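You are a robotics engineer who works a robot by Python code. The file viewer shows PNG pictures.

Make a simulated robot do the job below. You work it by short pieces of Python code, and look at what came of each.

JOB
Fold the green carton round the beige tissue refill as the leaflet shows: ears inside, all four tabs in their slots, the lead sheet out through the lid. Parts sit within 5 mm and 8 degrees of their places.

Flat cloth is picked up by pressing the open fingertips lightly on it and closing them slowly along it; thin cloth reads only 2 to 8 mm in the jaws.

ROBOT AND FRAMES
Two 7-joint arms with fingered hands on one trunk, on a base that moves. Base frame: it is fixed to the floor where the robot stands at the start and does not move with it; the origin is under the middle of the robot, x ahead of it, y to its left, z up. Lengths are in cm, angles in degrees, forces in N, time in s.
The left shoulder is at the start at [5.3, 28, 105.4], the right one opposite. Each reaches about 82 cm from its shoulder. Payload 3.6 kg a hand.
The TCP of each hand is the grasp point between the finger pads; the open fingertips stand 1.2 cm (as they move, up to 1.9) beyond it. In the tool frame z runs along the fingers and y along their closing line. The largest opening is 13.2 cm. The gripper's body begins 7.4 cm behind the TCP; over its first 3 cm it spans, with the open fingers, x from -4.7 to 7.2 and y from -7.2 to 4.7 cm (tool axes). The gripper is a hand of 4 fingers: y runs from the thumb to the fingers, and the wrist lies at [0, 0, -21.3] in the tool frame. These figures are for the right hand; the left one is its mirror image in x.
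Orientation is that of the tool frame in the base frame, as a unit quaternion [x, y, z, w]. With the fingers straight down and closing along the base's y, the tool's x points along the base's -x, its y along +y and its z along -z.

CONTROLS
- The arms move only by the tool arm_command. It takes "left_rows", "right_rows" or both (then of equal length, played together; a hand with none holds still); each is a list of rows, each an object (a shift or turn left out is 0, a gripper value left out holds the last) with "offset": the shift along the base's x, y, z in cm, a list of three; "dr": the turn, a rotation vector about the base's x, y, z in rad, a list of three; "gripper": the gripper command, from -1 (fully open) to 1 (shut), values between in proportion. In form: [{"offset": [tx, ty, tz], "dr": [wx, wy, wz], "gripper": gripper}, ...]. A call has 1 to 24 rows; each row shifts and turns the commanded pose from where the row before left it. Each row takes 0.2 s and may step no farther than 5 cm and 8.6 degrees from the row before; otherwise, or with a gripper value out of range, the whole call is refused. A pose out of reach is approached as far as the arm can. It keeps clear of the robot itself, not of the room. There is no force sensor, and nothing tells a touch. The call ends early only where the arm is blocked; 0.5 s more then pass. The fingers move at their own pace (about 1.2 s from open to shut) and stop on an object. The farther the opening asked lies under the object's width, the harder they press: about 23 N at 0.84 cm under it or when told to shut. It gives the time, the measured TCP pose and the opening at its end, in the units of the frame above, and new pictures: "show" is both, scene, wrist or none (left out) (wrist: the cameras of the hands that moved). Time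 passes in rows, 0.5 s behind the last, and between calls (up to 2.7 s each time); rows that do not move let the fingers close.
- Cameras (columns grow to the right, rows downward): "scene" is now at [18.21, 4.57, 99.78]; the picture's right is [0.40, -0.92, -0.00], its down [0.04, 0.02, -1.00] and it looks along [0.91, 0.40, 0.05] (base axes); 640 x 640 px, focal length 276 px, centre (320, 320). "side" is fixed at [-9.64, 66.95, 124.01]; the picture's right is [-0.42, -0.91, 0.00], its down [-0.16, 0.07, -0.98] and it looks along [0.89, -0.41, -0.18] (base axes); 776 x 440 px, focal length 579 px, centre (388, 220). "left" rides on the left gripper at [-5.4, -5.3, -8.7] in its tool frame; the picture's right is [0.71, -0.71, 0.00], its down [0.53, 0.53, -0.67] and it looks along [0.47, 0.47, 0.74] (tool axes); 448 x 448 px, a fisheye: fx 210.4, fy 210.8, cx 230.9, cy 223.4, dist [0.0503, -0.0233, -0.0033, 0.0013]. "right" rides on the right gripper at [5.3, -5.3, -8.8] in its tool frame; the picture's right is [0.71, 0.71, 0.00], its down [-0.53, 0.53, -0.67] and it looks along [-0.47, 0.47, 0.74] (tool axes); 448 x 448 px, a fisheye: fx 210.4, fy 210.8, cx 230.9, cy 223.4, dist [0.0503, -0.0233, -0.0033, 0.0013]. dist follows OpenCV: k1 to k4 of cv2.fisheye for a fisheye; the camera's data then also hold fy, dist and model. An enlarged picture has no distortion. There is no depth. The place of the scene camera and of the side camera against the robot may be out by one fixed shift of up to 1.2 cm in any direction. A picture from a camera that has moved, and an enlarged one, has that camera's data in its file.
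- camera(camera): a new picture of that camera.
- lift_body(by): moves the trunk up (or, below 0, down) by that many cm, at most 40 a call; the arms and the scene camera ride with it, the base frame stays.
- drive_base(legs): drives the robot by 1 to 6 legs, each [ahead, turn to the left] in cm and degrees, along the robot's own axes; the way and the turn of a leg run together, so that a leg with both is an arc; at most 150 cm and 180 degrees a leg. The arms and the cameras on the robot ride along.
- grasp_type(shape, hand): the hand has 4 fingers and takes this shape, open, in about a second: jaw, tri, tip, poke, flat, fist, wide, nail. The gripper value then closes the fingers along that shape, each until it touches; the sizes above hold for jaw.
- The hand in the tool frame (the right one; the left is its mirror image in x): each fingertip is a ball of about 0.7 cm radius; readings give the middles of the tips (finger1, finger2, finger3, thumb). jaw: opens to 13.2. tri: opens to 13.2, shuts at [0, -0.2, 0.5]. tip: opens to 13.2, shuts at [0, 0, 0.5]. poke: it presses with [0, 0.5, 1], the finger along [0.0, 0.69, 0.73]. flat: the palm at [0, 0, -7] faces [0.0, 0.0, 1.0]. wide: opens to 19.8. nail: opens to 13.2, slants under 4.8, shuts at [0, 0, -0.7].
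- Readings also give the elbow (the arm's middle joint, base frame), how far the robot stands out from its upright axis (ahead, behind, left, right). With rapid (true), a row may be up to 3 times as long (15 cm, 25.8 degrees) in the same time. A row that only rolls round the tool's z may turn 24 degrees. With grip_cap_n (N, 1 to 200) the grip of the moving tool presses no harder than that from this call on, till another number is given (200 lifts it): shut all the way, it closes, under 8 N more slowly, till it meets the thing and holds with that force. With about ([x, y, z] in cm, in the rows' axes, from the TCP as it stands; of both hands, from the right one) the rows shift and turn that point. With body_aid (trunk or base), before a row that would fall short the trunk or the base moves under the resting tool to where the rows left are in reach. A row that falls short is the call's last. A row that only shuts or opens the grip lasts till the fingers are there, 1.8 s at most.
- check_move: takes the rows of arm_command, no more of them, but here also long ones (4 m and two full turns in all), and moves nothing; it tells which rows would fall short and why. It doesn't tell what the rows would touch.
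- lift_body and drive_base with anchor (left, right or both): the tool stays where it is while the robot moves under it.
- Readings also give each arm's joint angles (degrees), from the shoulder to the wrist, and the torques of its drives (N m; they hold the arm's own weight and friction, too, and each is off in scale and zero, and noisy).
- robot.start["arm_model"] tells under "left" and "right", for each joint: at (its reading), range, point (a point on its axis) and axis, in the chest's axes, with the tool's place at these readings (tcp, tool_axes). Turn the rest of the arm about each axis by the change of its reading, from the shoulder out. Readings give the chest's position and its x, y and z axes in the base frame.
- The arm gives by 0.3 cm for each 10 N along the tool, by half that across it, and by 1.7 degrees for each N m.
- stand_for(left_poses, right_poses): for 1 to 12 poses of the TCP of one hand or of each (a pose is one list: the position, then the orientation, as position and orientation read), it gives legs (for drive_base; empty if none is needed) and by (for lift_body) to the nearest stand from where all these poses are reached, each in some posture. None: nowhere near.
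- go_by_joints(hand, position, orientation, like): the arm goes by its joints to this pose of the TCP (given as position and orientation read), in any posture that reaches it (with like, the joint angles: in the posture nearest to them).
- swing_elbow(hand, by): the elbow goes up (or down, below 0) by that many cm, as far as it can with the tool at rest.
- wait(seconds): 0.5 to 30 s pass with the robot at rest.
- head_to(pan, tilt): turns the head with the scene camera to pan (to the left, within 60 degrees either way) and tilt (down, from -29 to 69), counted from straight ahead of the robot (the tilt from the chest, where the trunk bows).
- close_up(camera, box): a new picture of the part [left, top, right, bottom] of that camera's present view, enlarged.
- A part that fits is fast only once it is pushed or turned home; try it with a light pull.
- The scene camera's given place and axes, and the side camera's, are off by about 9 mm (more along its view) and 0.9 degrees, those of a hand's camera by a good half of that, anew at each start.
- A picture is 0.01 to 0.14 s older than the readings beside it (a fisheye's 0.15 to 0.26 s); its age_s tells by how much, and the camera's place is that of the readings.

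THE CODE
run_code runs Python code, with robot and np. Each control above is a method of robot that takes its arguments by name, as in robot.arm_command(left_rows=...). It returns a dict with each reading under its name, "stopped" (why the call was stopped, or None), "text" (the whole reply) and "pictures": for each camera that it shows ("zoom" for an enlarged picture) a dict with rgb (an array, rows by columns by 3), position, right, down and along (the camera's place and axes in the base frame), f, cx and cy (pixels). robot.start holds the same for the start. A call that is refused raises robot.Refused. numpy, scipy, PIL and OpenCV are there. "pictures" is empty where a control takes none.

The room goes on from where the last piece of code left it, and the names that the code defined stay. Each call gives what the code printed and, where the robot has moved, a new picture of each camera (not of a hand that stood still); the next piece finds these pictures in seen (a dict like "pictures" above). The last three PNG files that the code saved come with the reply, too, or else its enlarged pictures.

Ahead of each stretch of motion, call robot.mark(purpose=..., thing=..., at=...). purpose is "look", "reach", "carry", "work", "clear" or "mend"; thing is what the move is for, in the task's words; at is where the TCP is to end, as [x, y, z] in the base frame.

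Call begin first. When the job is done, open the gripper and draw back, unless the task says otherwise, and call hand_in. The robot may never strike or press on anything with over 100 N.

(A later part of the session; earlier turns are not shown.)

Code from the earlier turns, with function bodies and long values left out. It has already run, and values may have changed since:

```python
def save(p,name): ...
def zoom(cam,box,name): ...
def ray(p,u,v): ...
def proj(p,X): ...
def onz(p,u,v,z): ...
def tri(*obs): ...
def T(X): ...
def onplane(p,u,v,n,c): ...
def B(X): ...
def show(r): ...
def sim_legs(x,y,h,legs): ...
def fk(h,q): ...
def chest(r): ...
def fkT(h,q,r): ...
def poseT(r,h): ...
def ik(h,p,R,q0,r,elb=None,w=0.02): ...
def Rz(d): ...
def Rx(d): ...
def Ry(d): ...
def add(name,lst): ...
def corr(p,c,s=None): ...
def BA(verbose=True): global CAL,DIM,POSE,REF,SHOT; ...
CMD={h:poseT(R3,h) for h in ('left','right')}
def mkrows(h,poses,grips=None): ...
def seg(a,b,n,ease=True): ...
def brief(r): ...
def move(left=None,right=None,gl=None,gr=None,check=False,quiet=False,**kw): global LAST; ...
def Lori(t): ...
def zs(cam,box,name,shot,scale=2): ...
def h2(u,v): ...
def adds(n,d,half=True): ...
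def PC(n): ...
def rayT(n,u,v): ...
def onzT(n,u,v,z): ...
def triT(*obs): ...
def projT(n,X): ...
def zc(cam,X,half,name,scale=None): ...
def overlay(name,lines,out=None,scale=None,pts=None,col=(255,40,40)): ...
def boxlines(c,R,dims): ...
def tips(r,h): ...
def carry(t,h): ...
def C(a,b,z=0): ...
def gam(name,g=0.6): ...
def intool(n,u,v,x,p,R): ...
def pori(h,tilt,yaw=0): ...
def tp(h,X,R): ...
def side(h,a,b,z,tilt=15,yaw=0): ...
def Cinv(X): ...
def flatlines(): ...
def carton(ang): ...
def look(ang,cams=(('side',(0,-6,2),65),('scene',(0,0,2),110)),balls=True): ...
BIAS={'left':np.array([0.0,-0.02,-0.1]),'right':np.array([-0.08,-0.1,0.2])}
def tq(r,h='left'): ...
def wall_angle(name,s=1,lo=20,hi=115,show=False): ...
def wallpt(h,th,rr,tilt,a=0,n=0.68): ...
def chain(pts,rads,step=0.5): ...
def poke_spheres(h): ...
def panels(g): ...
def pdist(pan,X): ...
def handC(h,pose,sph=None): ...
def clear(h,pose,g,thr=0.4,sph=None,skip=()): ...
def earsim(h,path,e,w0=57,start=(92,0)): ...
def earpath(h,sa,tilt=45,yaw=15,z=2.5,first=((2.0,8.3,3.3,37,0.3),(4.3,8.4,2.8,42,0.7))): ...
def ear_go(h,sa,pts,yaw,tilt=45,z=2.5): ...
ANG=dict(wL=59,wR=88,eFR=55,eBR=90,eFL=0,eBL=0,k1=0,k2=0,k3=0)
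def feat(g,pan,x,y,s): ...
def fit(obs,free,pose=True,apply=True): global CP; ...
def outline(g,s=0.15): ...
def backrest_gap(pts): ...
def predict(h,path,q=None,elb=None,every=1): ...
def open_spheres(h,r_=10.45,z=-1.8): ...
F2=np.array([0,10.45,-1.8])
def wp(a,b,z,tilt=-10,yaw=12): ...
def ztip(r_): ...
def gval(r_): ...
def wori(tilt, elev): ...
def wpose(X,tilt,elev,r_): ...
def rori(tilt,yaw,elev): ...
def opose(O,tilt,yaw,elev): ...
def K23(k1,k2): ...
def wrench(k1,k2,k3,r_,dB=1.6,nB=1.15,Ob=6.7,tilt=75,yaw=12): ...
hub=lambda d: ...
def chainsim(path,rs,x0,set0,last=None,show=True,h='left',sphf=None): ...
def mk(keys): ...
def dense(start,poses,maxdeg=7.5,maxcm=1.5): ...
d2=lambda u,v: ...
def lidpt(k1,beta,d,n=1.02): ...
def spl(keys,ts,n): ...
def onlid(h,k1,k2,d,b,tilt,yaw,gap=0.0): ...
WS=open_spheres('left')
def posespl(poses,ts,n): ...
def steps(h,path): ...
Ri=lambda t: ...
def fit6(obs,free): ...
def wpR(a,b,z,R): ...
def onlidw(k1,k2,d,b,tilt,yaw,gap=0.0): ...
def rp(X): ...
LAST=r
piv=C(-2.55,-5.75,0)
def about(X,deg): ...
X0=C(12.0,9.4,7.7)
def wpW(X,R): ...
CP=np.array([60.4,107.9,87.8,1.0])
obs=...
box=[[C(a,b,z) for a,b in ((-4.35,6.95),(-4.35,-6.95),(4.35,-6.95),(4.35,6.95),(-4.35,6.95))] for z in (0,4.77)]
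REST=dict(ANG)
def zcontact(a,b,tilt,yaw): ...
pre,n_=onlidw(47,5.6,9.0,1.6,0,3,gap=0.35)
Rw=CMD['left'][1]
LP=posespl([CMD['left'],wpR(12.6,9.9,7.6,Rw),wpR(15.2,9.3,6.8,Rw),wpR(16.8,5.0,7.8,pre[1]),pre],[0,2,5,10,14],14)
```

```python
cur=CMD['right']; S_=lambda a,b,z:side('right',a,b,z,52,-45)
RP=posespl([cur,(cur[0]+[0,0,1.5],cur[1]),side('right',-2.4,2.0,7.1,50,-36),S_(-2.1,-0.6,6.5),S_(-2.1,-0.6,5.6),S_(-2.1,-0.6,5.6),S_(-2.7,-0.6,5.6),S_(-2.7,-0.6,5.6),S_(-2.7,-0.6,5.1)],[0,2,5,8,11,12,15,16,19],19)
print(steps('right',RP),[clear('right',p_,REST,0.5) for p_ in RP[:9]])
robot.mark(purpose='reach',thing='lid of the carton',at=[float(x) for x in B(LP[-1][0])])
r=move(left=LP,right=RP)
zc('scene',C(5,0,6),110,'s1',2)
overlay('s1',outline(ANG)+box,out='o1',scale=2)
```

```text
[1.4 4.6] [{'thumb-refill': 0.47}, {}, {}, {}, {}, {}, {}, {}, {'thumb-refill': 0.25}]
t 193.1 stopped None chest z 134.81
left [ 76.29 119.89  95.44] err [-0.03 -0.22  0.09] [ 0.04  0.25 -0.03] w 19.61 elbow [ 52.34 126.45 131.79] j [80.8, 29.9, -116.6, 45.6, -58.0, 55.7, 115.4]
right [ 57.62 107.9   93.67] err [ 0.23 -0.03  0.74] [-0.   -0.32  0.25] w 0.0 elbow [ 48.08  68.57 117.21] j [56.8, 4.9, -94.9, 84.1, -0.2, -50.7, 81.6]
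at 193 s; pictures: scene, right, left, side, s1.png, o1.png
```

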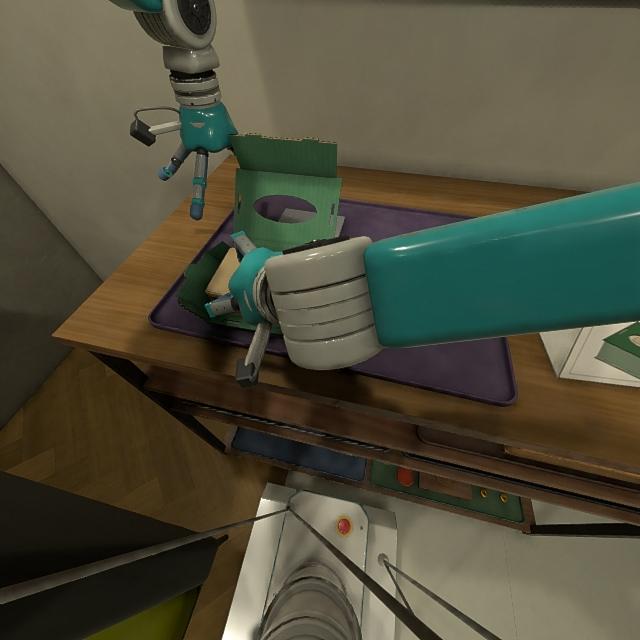

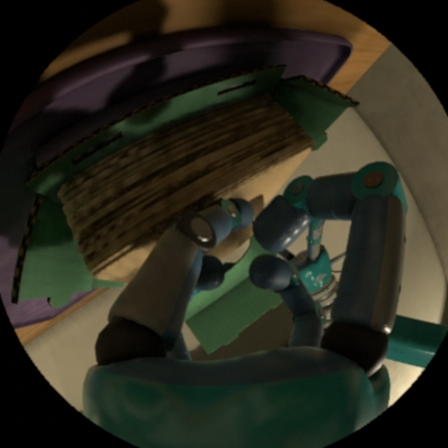

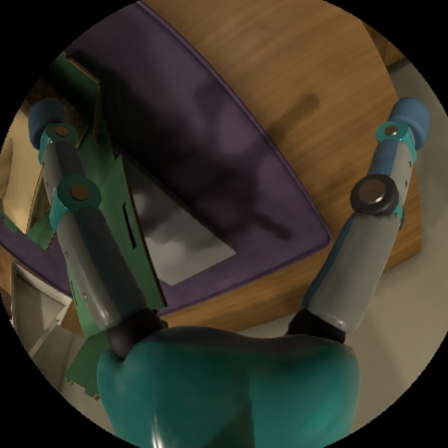

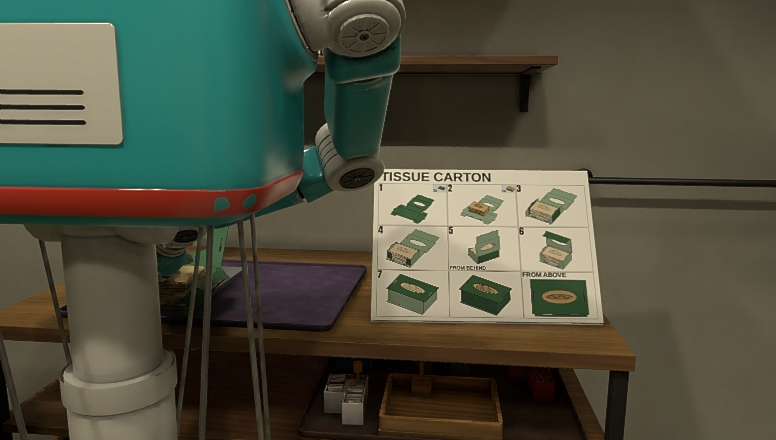

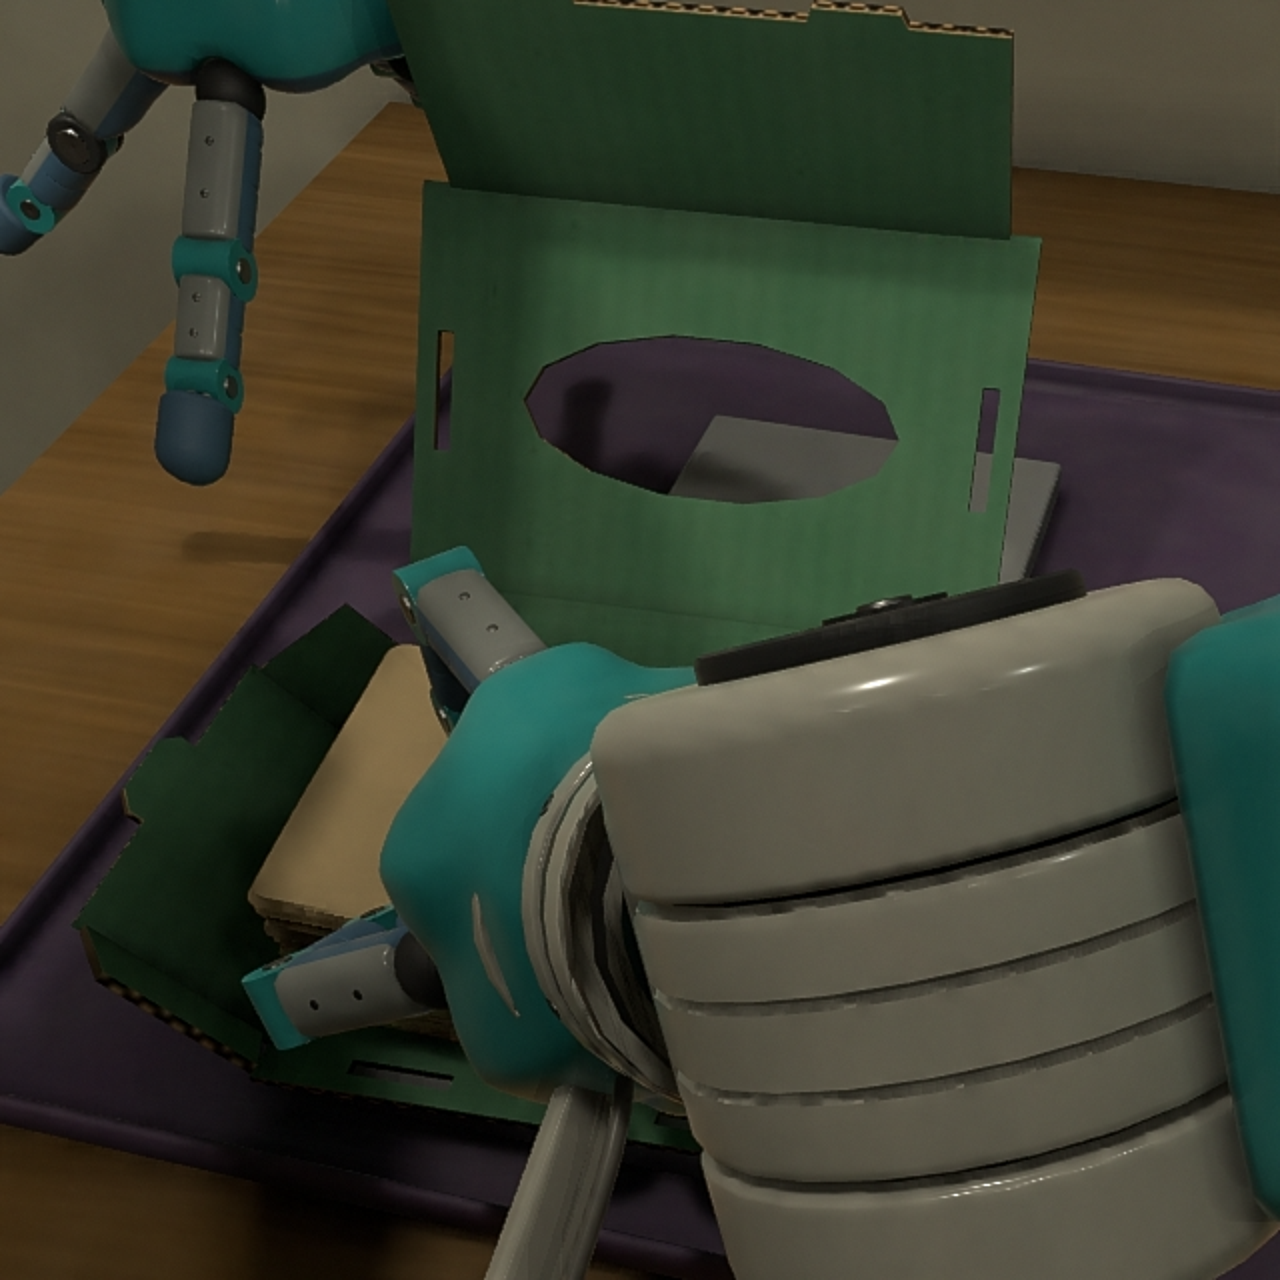

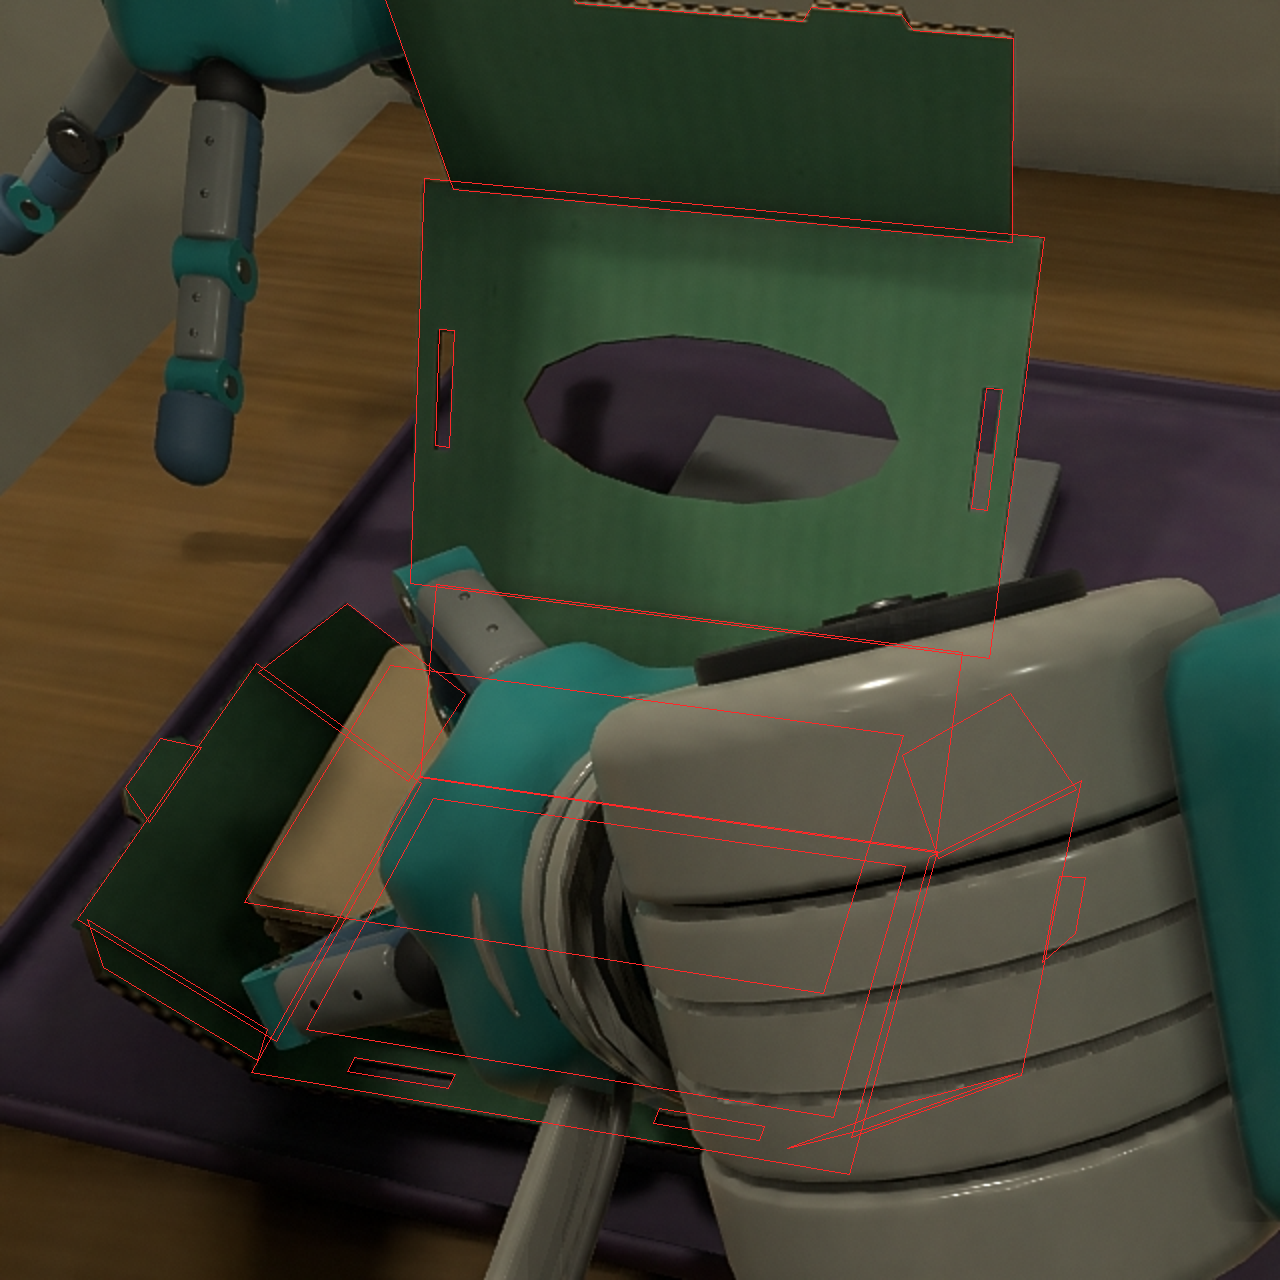

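```python
zc('right',C(-2,-5,2),130,'r1'); gam('r1',0.55); overlay('r1',outline(ANG)+box,out='o2',scale=2)
zc('left',C(4,6,3),60,'l1'); gam('l1',0.55); overlay('l1',outline(ANG)+box,out='o3',scale=2)
zc('side',C(0,-6,3),40,'d1'); gam('d1',0.55); overlay('d1',box,out='o1',scale=1)
print(LAST['right_fingertips'],Cinv(tips(LAST,'right')[3]))
```

```text
[[1.92, 0.05, -2.66], [-0.01, 1.99, -2.72], [-2.01, 0.04, -2.75], [-0.05, 0.39, 0.28]] [-2.48  0.65  6.01]
at 193 s; pictures: o3.png, d1.png, o1.png
```

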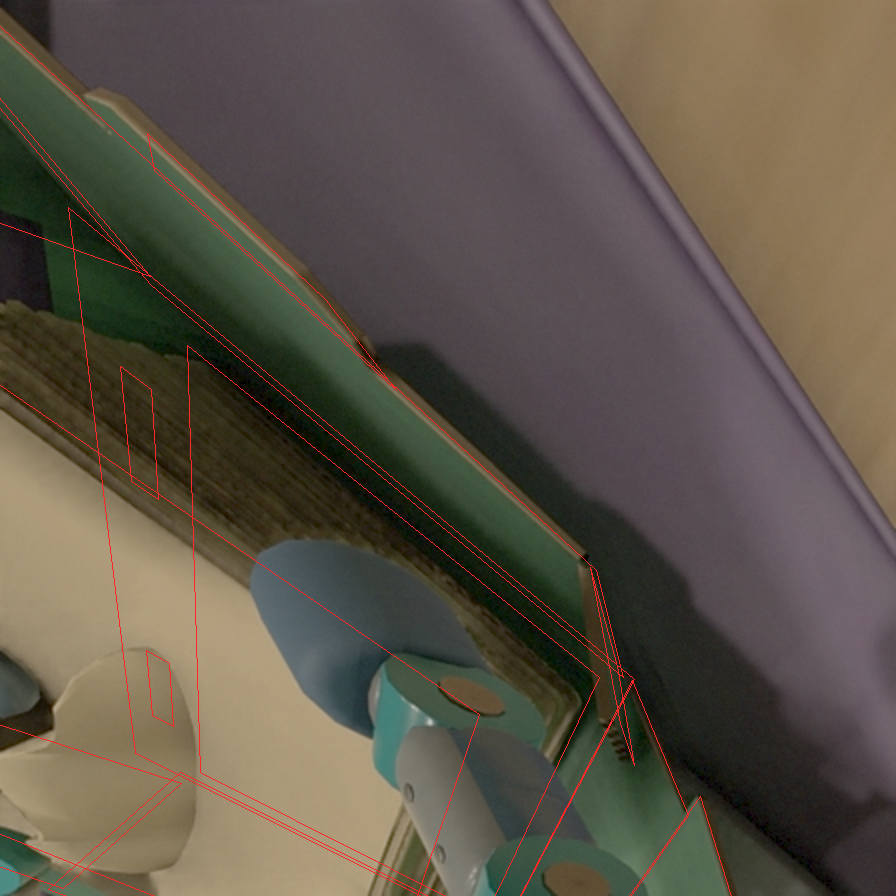

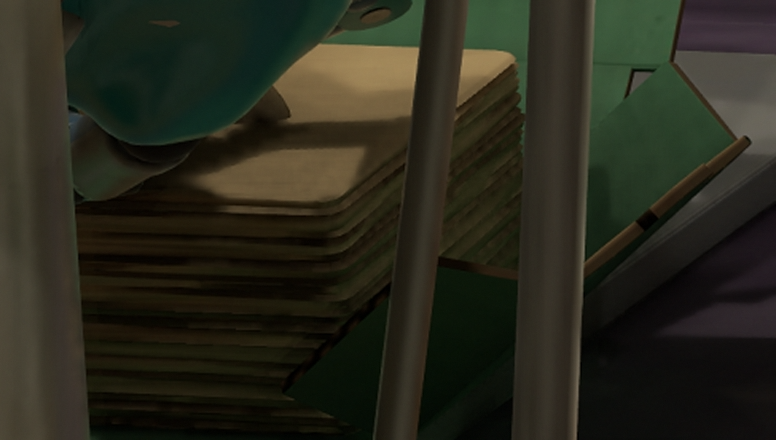

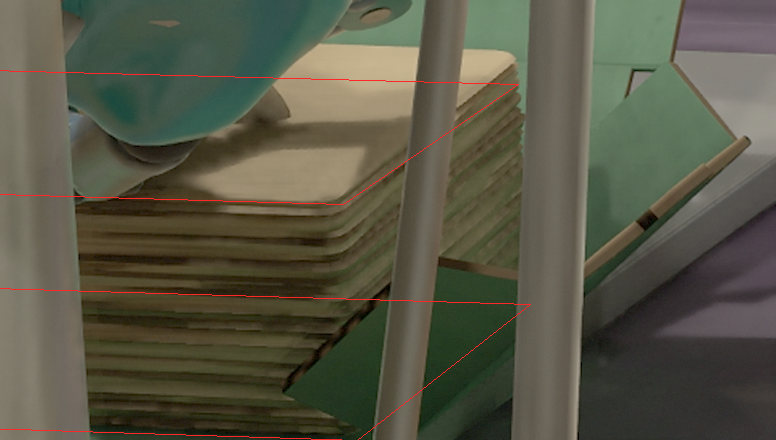

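```python
LKeys=[(47,5.6,9.0,1.6,0,3),(56,17,9.1,1.5,0,-2),(64,28,9.15,1.3,0,-6),(70,37,9.1,1.2,0,-8),(73,42,9.0,1.2,0,-8)]
PS=[onlidw(*k)[0] for k in LKeys]
for k,ps in zip(LKeys,PS):
    g=dict(ANG); g.update(k1=k[0],k2=k[1]); print(Cinv(ps[0]+ps[1]@F2).round(1),clear('left',ps,g,1.0,WS))
LP=posespl([CMD['left']]+PS,[0,3,7.5,11.5,15,18],18)
RP=seg(CMD['right'],S_(-2.15,-0.6,5.05),3)
robot.mark(purpose='work',thing='lid of the carton',at=[float(x) for x in B(LP[-1][0])])
r=move(left=LP,right=RP)
print(r['left_fingertips'][1],Cinv(tips(r,'left')[1]),Cinv(tips(r,'right')[3]))
g=dict(ANG); g.update(k1=73,k2=42,eBL=75,eBR=75)
zc('scene',C(2,0,8),110,'s1',2); overlay('s1',outline(g)+box,out='o1',scale=2)
zc('left',C(4,7,6),150,'l1'); gam('l1',0.6); overlay('l1',outline(g),out='o2',scale=2)
```

```text
[16.3  1.6  9.6] {'f2-lid': -0.0, 'f2-flap': 0.0, 'palm-flap': 0.71}
[12.2  1.5 12.8] {'f2-lid': -0.0, 'f2-flap': 0.04}
[ 8.3  1.3 14. ] {'f2-lid': -0.0, 'f2-flap': 0.25}
[ 5.4  1.2 14.1] {'f2-lid': -0.0, 'f2-flap': 0.49}
[ 3.9  1.2 13.7] {'f2-lid': -0.0, 'f2-flap': 0.64}
t 197.2 stopped None chest z 134.81
left [ 65.36 119.07  99.88] err [-0.13 -0.27  0.17] [-0.09 -0.14  0.29] w 19.65 elbow [ 50.52 132.47 142.07] j [95.7, 46.5, -126.5, 91.8, -72.3, 42.0, 133.0]
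right [ 57.91 107.94  93.88] err [-0.04  0.    1.  ] [-0.04 -0.21  0.35] w 0.0 elbow [ 48.68  68.42 117.43] j [57.3, 5.0, -94.6, 83.6, 0.6, -49.9, 81.1]
[0.03, 10.54, -1.95] [ 3.8   0.89 14.04] [-2.23  0.73  5.82]
at 197 s; pictures: scene, right, left, side, o1.png, l1.png, o2.png
```

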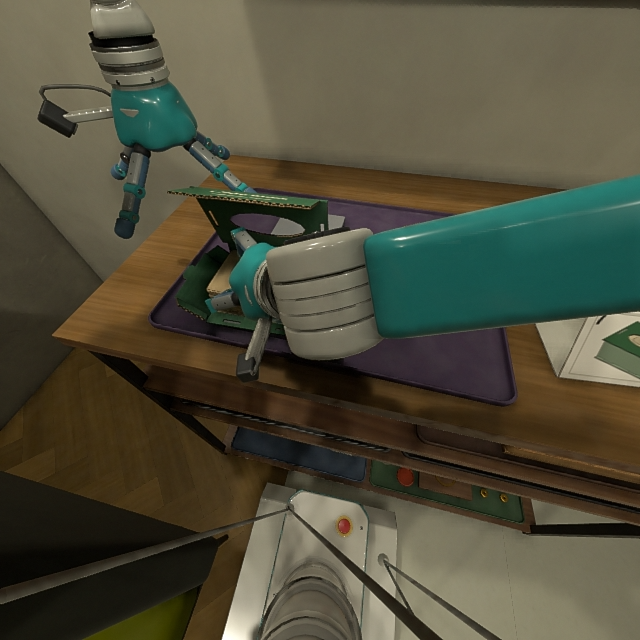

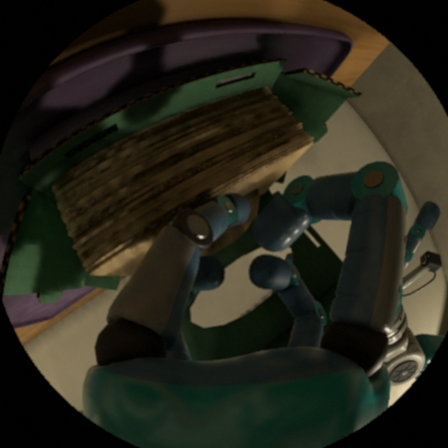

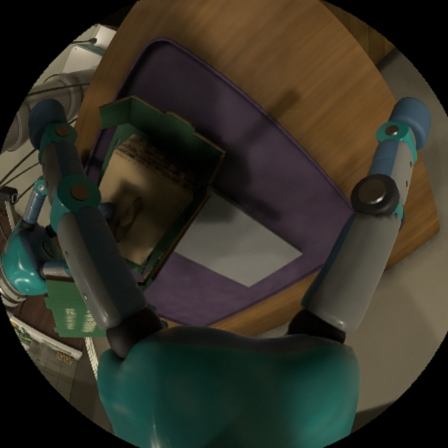

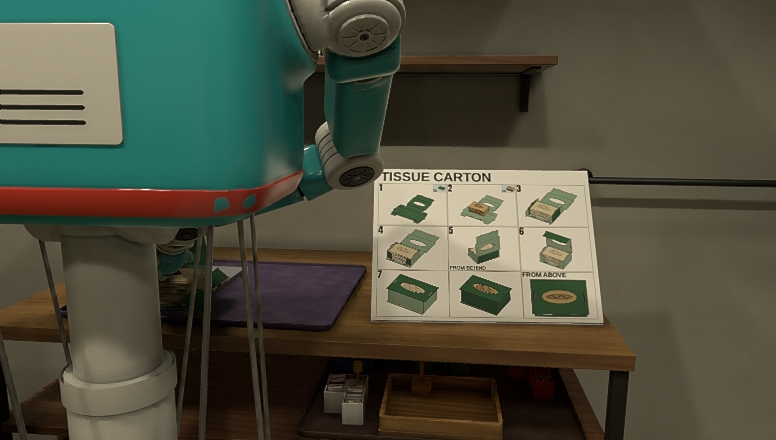

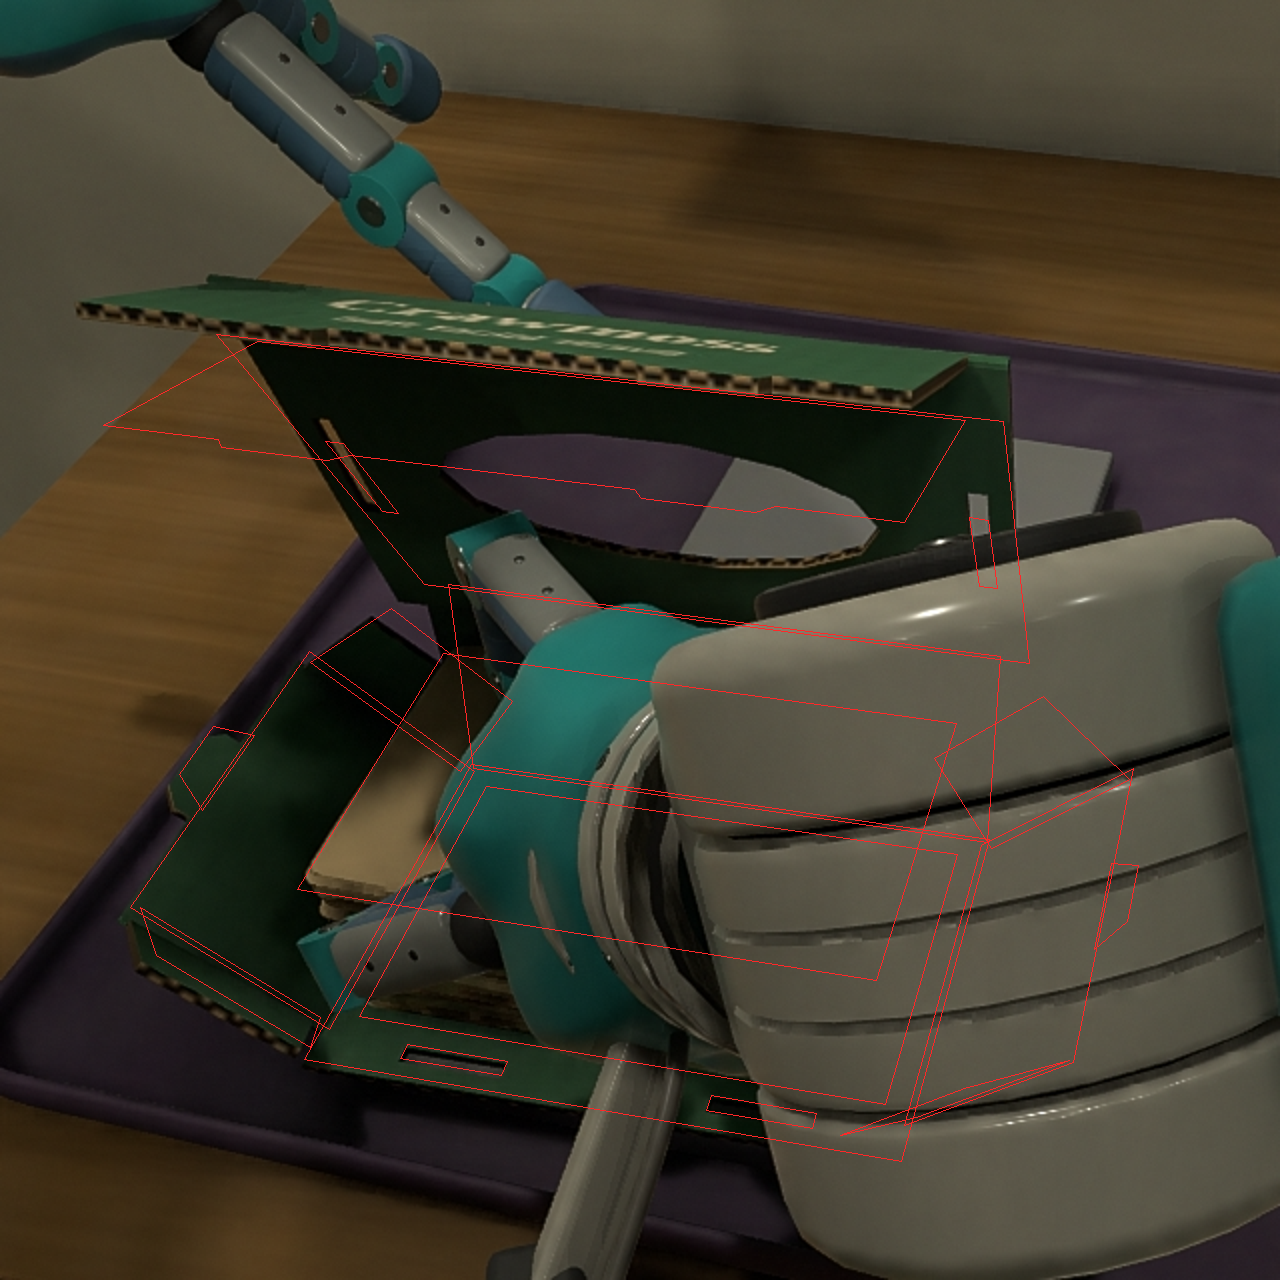

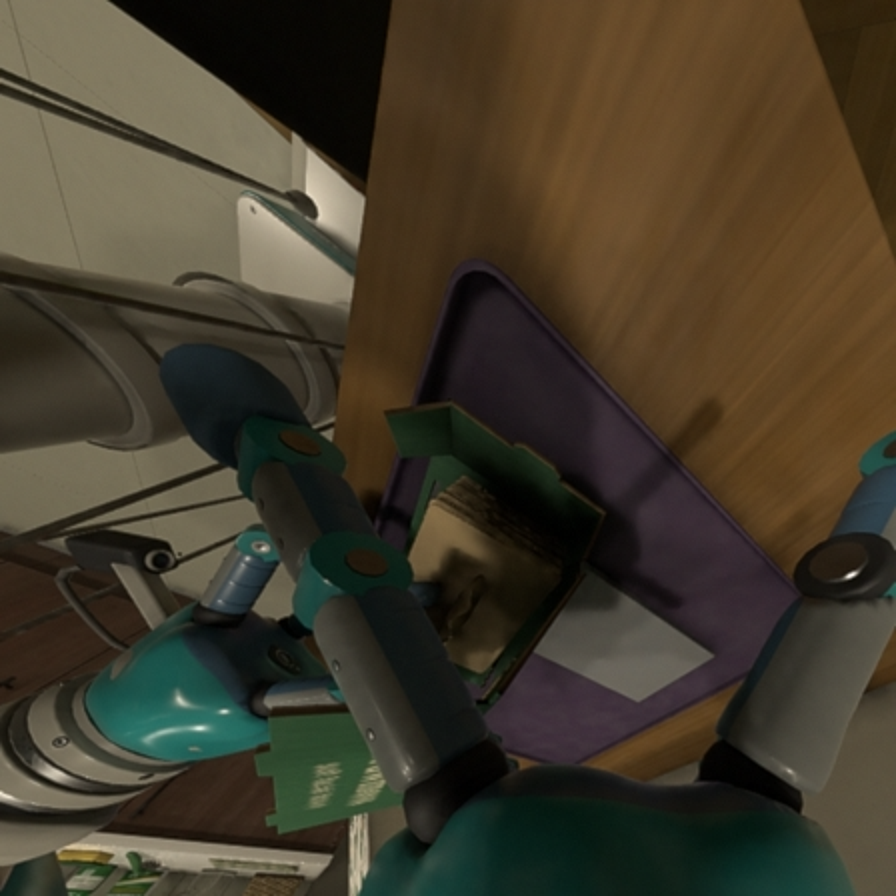

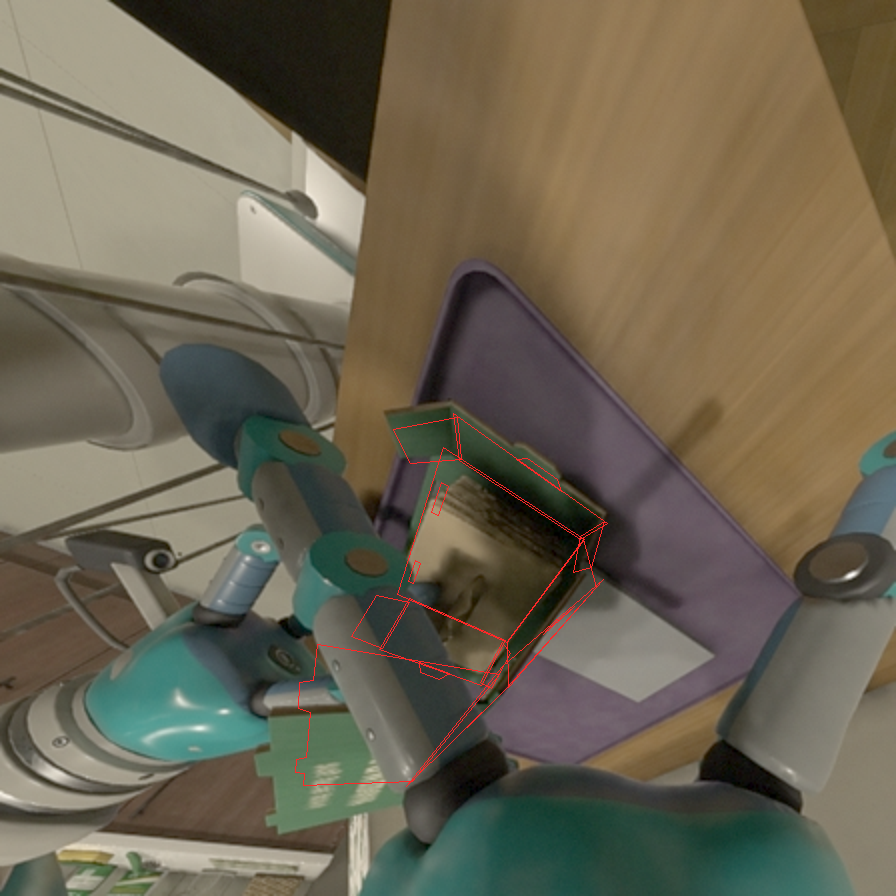

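```python
ANG.update(k1=86,k2=20,k3=52,eBL=88,eBR=88)
obs=[('s1','flap',5.39,7.62,0,78,309),('s1','flap',5.39,-7.62,0,912,398),('s1','lid',10.47,8.42,-0.15,208,275),('s1','lid',10.47,-8.42,-0.15,1009,358),('s1','lid',-0.05,8.42,0.15,399,601),
 ('s1','lid',6.76,7.84,0.15,319,421),('s1','lid',6.76,-7.84,0.15,988,495),('s1','base',-4.95,5.36,0,406,1046),('s1','base',-5.4,2.67,0,501,1074),('s1','base',-4.95,-2.67,0,711,1097),
 ('s1','wL',4.86,5.38,0.15,305,658),('s1','eBL',3.0,4.5,0,376,619),('s1','wL',-4.86,5.38,0.15,122,915),('s1','eFL',3.0,0.58,0,301,1050),('s1','eFL',3.0,4.5,0,138,968),
 ('l1','flap',5.39,-7.62,-0.15,279,833),('l1','flap',5.39,7.62,-0.15,270,715),('l1','wL',4.86,5.38,0,606,514),('l1','eFL',3.0,4.5,0,386,411)]
x=fit6(obs,['k1','k2','k3','wL','eBL'])
fit(obs,['k1','k2','k3','wL','eBL'])
K2,K3=K23(ANG['k1'],ANG['k2']); t_=Cinv(tips(LAST,'left')[1]); l=(K3-K2)/10.4; print(K2,K3,t_,'d',(t_[[0,2]]-K2)@l,'n',(t_[[0,2]]-K2)@[l[1],-l[0]])
print(clear('right',side('right',-2.15,-0.6,5.85,52,-45),ANG,3))
```

```text
shift [-0.21 -0.15  0.26] yaw,pitch,roll [ 0.11  0.13 -0.23] {'k1': np.float64(84.7), 'k2': np.float64(22.1), 'k3': np.float64(50.2), 'wL': np.float64(40.5), 'eBL': np.float64(85.3)} res [3.9 0.9 0.6 1.6 2.4 4.4 1.1 0.7 1.9 1.4 1.5 1.9 0.  1.6 2.2 1.3 1.9 1.9 4.6]
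pose [ 60.42 107.61  87.8    1.73] {'k1': 86.5, 'k2': 18.8, 'k3': 51.2, 'wL': 40.4, 'eBL': 83.3} res [1.2 0.9 2.2 0.8 3.7 4.3 2.9 0.9 1.9 0.5 1.9 1.4 1.2 1.5 2.1 5.5 8.8 2.2 5.4]
[5.53 5.37] [ 2.78 15.4 ] [ 3.85  0.87 14.04] d 8.809631050099878 n 0.6711133166056538
{'sx--refill': 1.91, 'sx+-refill': 2.19, 'thumb-refill': -0.06}
at 197 s; pictures: none, as the robot has not moved
```

```python
BIAS['left']=np.array([-.08,-.2,.12]); F2=np.array([0,10.54,-1.9]); WS=open_spheres('left',10.54,-1.9)
def lw(k1,k2,d,b=1.0,n_=0.75,tilt=0,yaw=-8):
    a,z=lidpt(k1,180-k1-k2,d,n_); return wp(a,b,z,tilt,yaw)
print(Cinv(lw(86,20,8.8)[0]+lw(86,20,8.8)[1]@F2),Cinv(CMD['left'][0]+CMD['left'][1]@F2))
for kk in ((80,39),(88,27)):
    g=dict(ANG); g.update(k1=kk[0],k2=kk[1]); print(kk,clear('right',side('right',-2.15,-0.6,5.85,52,-45),g,2.0))
LP=posespl([CMD['left'],lw(83,30,8.68),lw(80,39,8.6)],[0,3.5,7],7)
robot.mark(purpose='work',thing='lid of the carton',at=[float(x) for x in B(LP[-1][0])])
r=move(left=LP)
print(r['left_fingertips'][1],Cinv(tips(r,'left')[1]),Cinv(tips(r,'right')[3]))
g=dict(ANG); g.update(k1=80,k2=39,eBL=80,eBR=80)
zc('scene',C(2,0,8),110,'s1',2); overlay('s1',outline(g),out='o1',scale=2)
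zc('left',C(4,7,6),150,'l1'); gam('l1',0.6); overlay('l1',outline(g),out='o2',scale=2)
```

```text
[ 3.97  1.2  13.91] [ 3.91  1.15 13.81]
(80, 39) {'palm-flap': 0.66, 'top-flap': 0.82, 'sx--refill': 1.91, 'thumb-refill': -0.06}
(88, 27) {'palm-flap': 1.05, 'top-flap': 1.4, 'sx--refill': 1.91, 'thumb-refill': -0.06}
t 199.1 stopped None chest z 134.82
left [ 64.19 119.17  98.98] err [-0.08 -0.19  0.02] [-0.27  0.18  0.01] w 19.68 elbow [ 50.24 133.18 141.59] j [94.9, 47.3, -126.5, 94.4, -75.5, 40.9, 136.0]
right [ 57.8  107.97  93.84] err [-0.15  0.03  0.96] [ 0.01 -0.22  0.29] w 0.0 elbow [ 48.35  69.14 117.62] j [57.2, 5.0, -94.6, 83.6, 0.7, -49.9, 81.1]
[0.03, 10.54, -1.95] [ 2.68  1.01 13.18] [-2.27  0.76  5.95]
at 199 s; pictures: scene, left, side, o1.png, l1.png, o2.png
```

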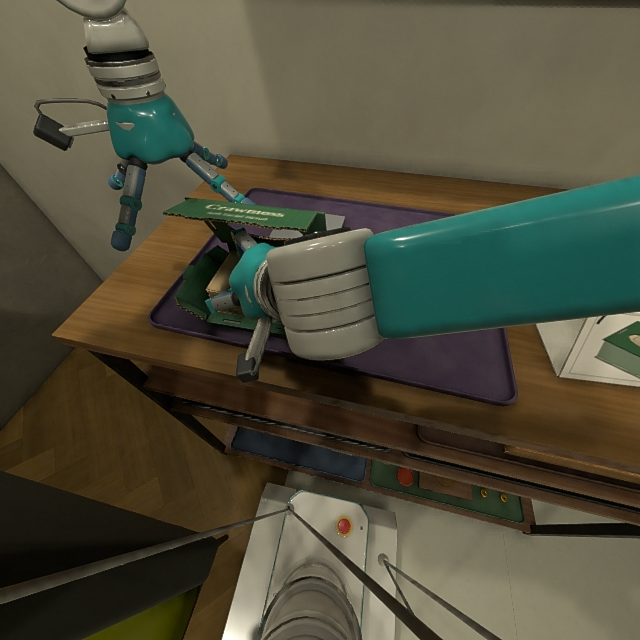

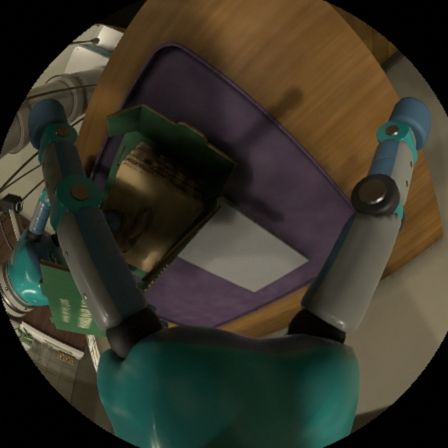

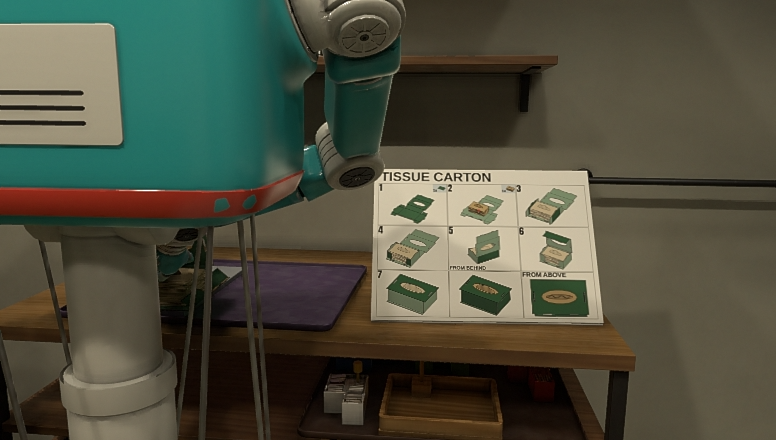

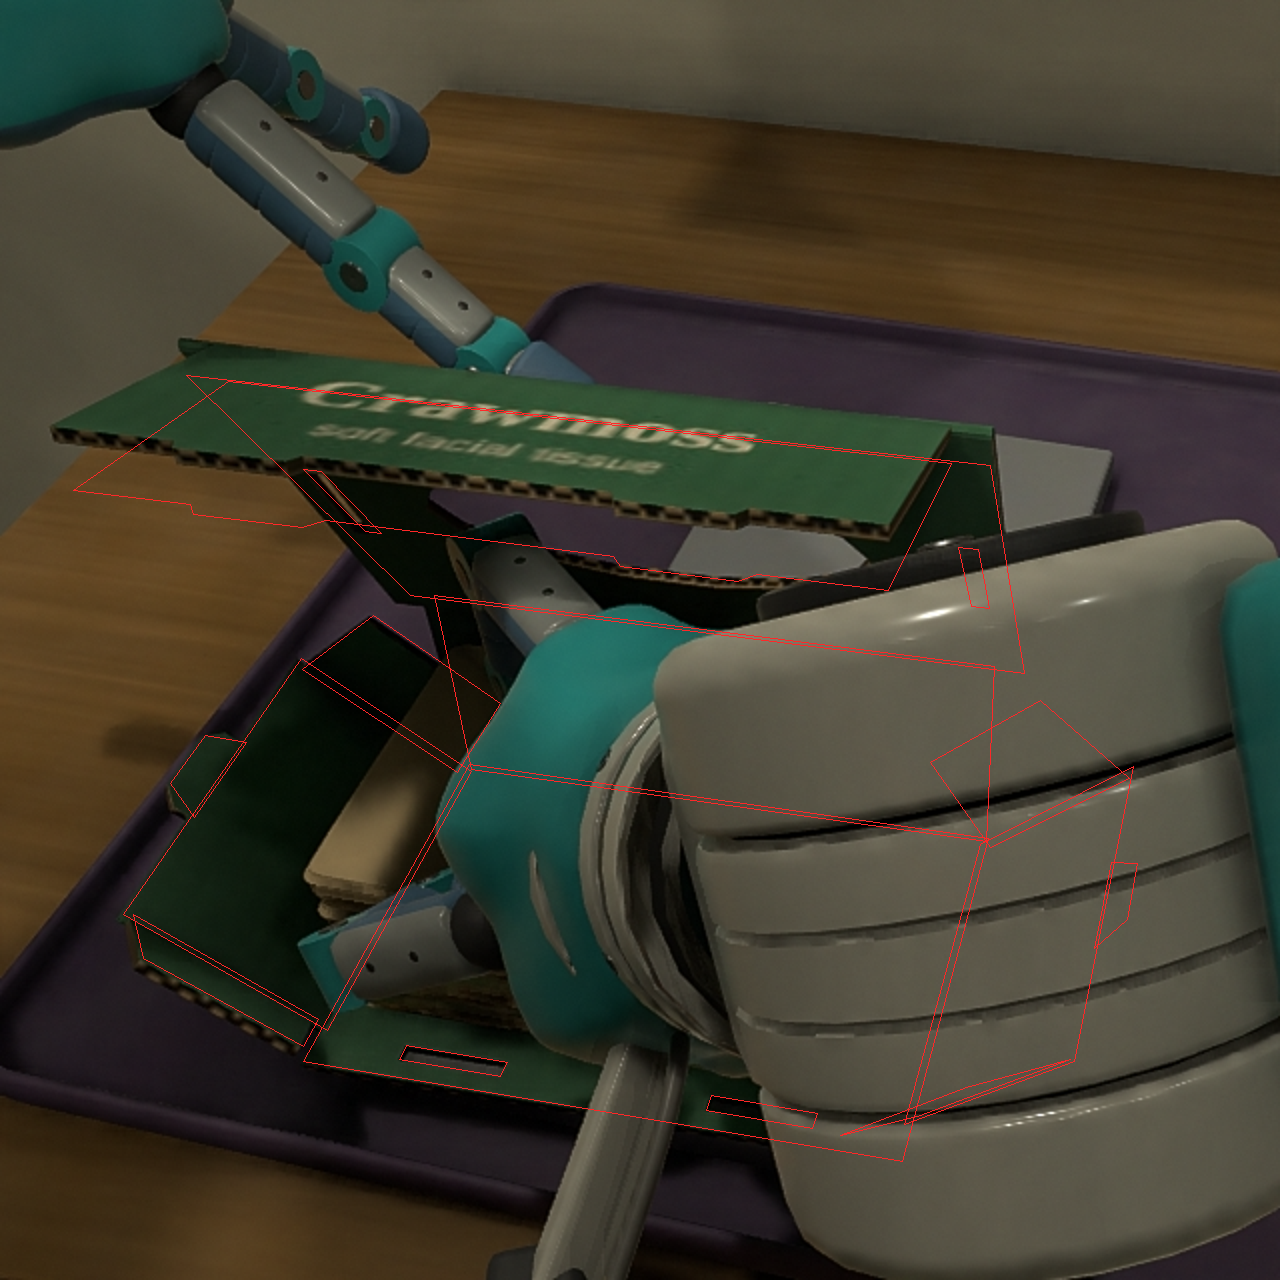

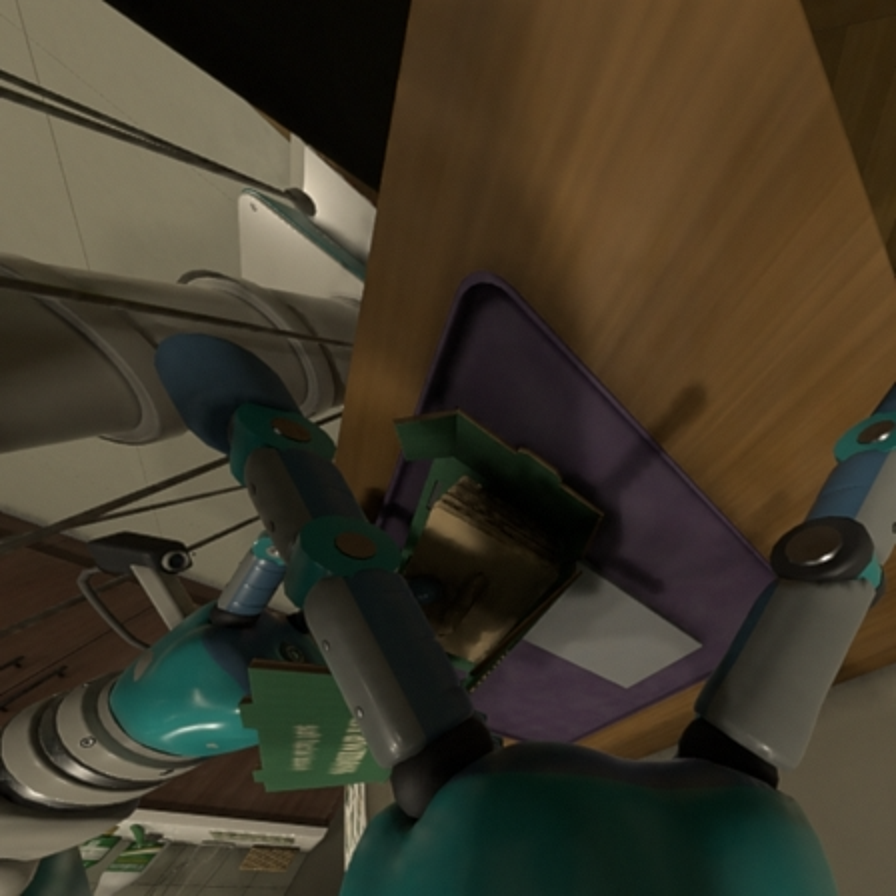

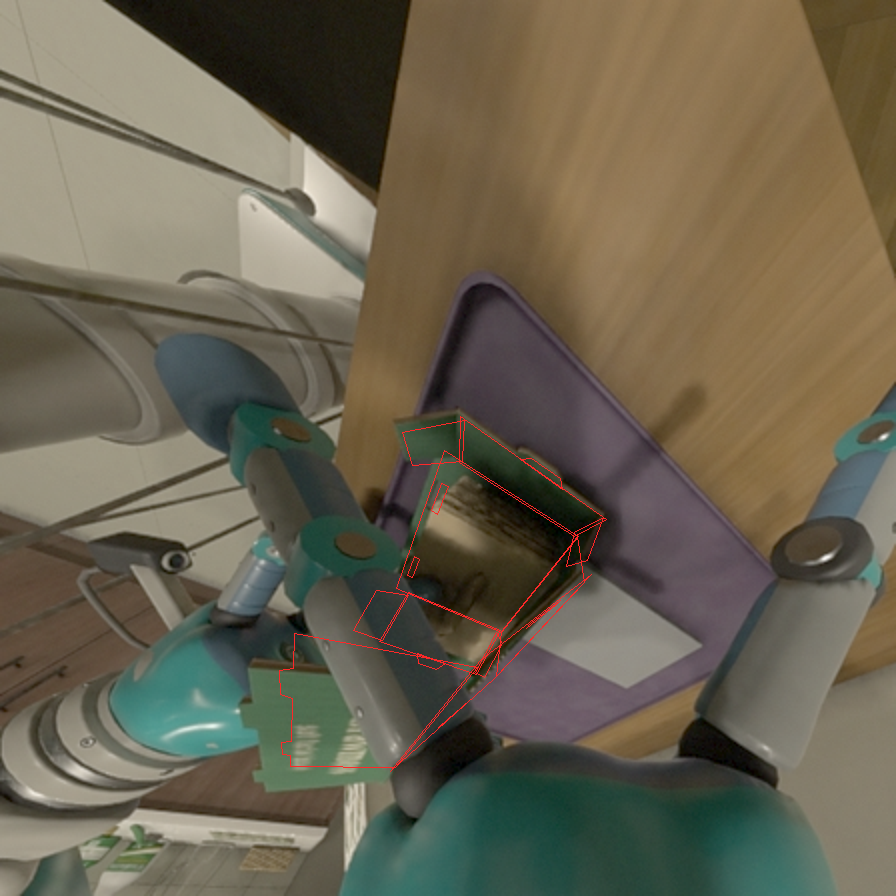

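```python
ANG.update(k2=28)
obs=[('s1','flap',5.39,7.62,0,53,434),('s1','flap',5.39,-7.62,0,890,532),('s1','lid',10.47,8.42,-0.15,181,338),('s1','lid',10.47,-8.42,-0.15,994,426),('s1','lid',-0.05,8.42,0.15,398,602),
 ('s1','base',-4.95,5.36,0,406,1046),('s1','base',-5.4,2.67,0,501,1074),('s1','base',-4.95,-2.67,0,711,1097),
 ('l1','flap',5.39,-7.62,-0.15,268,791),('l1','flap',5.39,7.62,-0.15,252,666)]
fit(obs,['k1','k2','k3'])
K2,K3=K23(ANG['k1'],ANG['k2']); t_=Cinv(tips(LAST,'left')[1]); l=(K3-K2)/10.4; print(K2,K3,t_,'d',(t_[[0,2]]-K2)@l,'n',(t_[[0,2]]-K2)@[l[1],-l[0]])
def leaf_gap(pts):
    X=np.concatenate([np.linspace(pts[1],pts[3],15),np.linspace(pts[3],pts[5],15)]); E=np.array([[57+10*s,v,86+26*s] for s in np.linspace(0,1,14) for v in np.linspace(30,67.6,20)])
    return np.linalg.norm(X[:,None]-E[None],axis=2).min()
def predR(path,every=3,q=None):
    q=np.array(LAST['right_joint angles']) if q is None else q
    for i,p_ in enumerate(path):
        q,e,ea,pts=ik('right',p_[0],p_[1],q,LAST)
        if i%every==0 or i==len(path)-1: print(i,q.round(0),'elbow',pts[3],'err',round(e,2),'leaf',round(leaf_gap(pts),1))
    return q
n=24
LK=spl([(86.5,28,8.1),(87,28,9.4),(86.5,30,9.3),(86,32,9.25),(84,42,9.1),(82,58,8.9),(81,84,8.5)],[0,3,5,9,13,17,24],n)
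LP=[lw(*k,n_=0.72) for k in LK]
RK=spl([(-2.15,-0.6,5.05,52,-45),(-2.15,-0.6,5.05,52,-45),(-2.6,0.2,6.7,53,-45),(-4.0,6.0,7.2,55,-38),(-3.5,12.2,7.0,52,-25),(0.5,14.8,5.2,48,-14),(2.3,14.6,3.6,46,-10)],[0,5,7,10,13.5,19,24],n)
RP=[side('right',*k) for k in RK]
print(steps('left',LP),steps('right',RP))
for i in range(n):
    g=dict(ANG); g.update(k1=LK[i][0],k2=LK[i][1],eBR=85,eBL=85,wR=40)
    print(i,LK[i].round(1),'R',clear('right',RP[i],g,1.0),'L',clear('left',LP[i],g,0.9,WS,skip=('lid',)))
predR(RP,4); predict('left',LP,every=8)
```

```text
pose [ 60.43 107.59  87.8    1.78] {'k1': 88.9, 'k2': 25.0, 'k3': 51.7} res [1.3 1.1 0.8 1.1 5.1 0.7 1.3 0.9 3.9 6.5]
[5.3  5.38] [ 1.09 14.89] [ 2.68  1.02 13.18] d 8.197518074838294 n 0.7621185516723606
[0.6 0.1] [2.3 4.3]
0 [86.8 28.   8.8] R {'thumb-refill': -0.85} L {'f2-flap': 0.62}
1 [87.  28.   9.2] R {'thumb-refill': -0.85} L {'f2-flap': 0.35}
2 [87.  28.   9.4] R {'thumb-refill': -0.85} L {'f2-flap': 0.26}
3 [86.8 28.8  9.4] R {'thumb-refill': -0.85} L {'f2-flap': 0.29}
4 [86.5 30.   9.3] R {'thumb-refill': -0.85} L {'f2-flap': 0.33}
5 [86.4 30.5  9.3] R {'palm-flap': 0.87, 'thumb-refill': -0.11} L {'f2-flap': 0.34}
6 [86.3 30.9  9.3] R {'palm-flap': 0.73, 'top-flap': 0.33, 'thumb-refill': 0.77} L {'f2-flap': 0.35}
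7 [86.2 31.3  9.3] R {'top-flap': 0.13} L {'f2-flap': 0.36}
8 [86.  32.   9.2] R {'top-flap': -0.01} L {'f2-flap': 0.37}
9 [85.7 33.5  9.2] R {'top-flap': -0.23} L {'f2-flap': 0.4}
10 [85.2 35.9  9.2] R {'top-flap': -0.1} L {'f2-flap': 0.44}
11 [84.6 38.9  9.1] R {} L {'f2-flap': 0.48}
12 [84.  42.   9.1] R {} L {'f2-flap': 0.52}
13 [83.5 45.5  9.1] R {} L {'f2-flap': 0.56}
14 [82.9 49.6  9. ] R {} L {'f2-flap': 0.61}
15 [82.4 53.9  9. ] R {} L {'f2-flap': 0.67}
16 [82.  58.   8.9] R {} L {'f2-flap': 0.72}
17 [81.8 61.8  8.8] R {} L {'f2-flap': 0.78}
18 [81.6 65.7  8.8] R {} L {'f2-flap': 0.84}
19 [81.4 69.4  8.7] R {} L {'f2-flap': 0.9}
20 [81.2 73.1  8.7] R {} L {}
21 [81.1 76.8  8.6] R {} L {}
22 [81.  80.4  8.6] R {} L {}
23 [81.  84.   8.5] R {} L {}
0 [ 56.   4. -95.  81.  -0. -48.  82.] elbow [ 47.78  68.9  116.88] err 0.0 leaf 19.7
4 [ 56.   4. -95.  81.  -0. -48.  82.] elbow [ 47.78  68.9  116.88] err 0.0 leaf 19.7
8 [ 56.  15. -96.  96.  -5. -49.  82.] elbow [ 48.8   63.15 117.59] err 0.0 leaf 18.9
12 [  61.   32. -102.  103.   -5.  -28.   79.] elbow [ 50.49  55.35 122.72] err 0.0 leaf 16.6
16 [  68.   33. -108.   95.   -3.  -10.   78.] elbow [ 51.97  55.39 126.26] err 0.0 leaf 12.4
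20 [  71.   30. -112.   85.   -2.    0.   78.] elbow [ 52.79  57.53 127.09] err 0.0 leaf 9.8
23 [  72.   27. -113.   80.   -2.    5.   78.] elbow [ 52.99  58.88 126.88] err 0.0 leaf 9.1
0 [  95.   47. -127.   94.  -75.   41.  136.] elbow [ 49.95 133.06 141.89] err 0.0 gap 20.6
8 [  96.   48. -127.   96.  -76.   41.  138.] elbow [ 49.79 133.21 142.32] err 0.0 gap 20.6
16 [  95.   47. -130.  100.  -82.   37.  144.] elbow [ 50.04 132.98 141.57] err 0.0 gap 20.6
23 [  92.   44. -132.   99.  -88.   33.  150.] elbow [ 50.64 132.28 139.47] err 0.0 gap 20.5
at 199 s; pictures: none, as the robot has not moved
```

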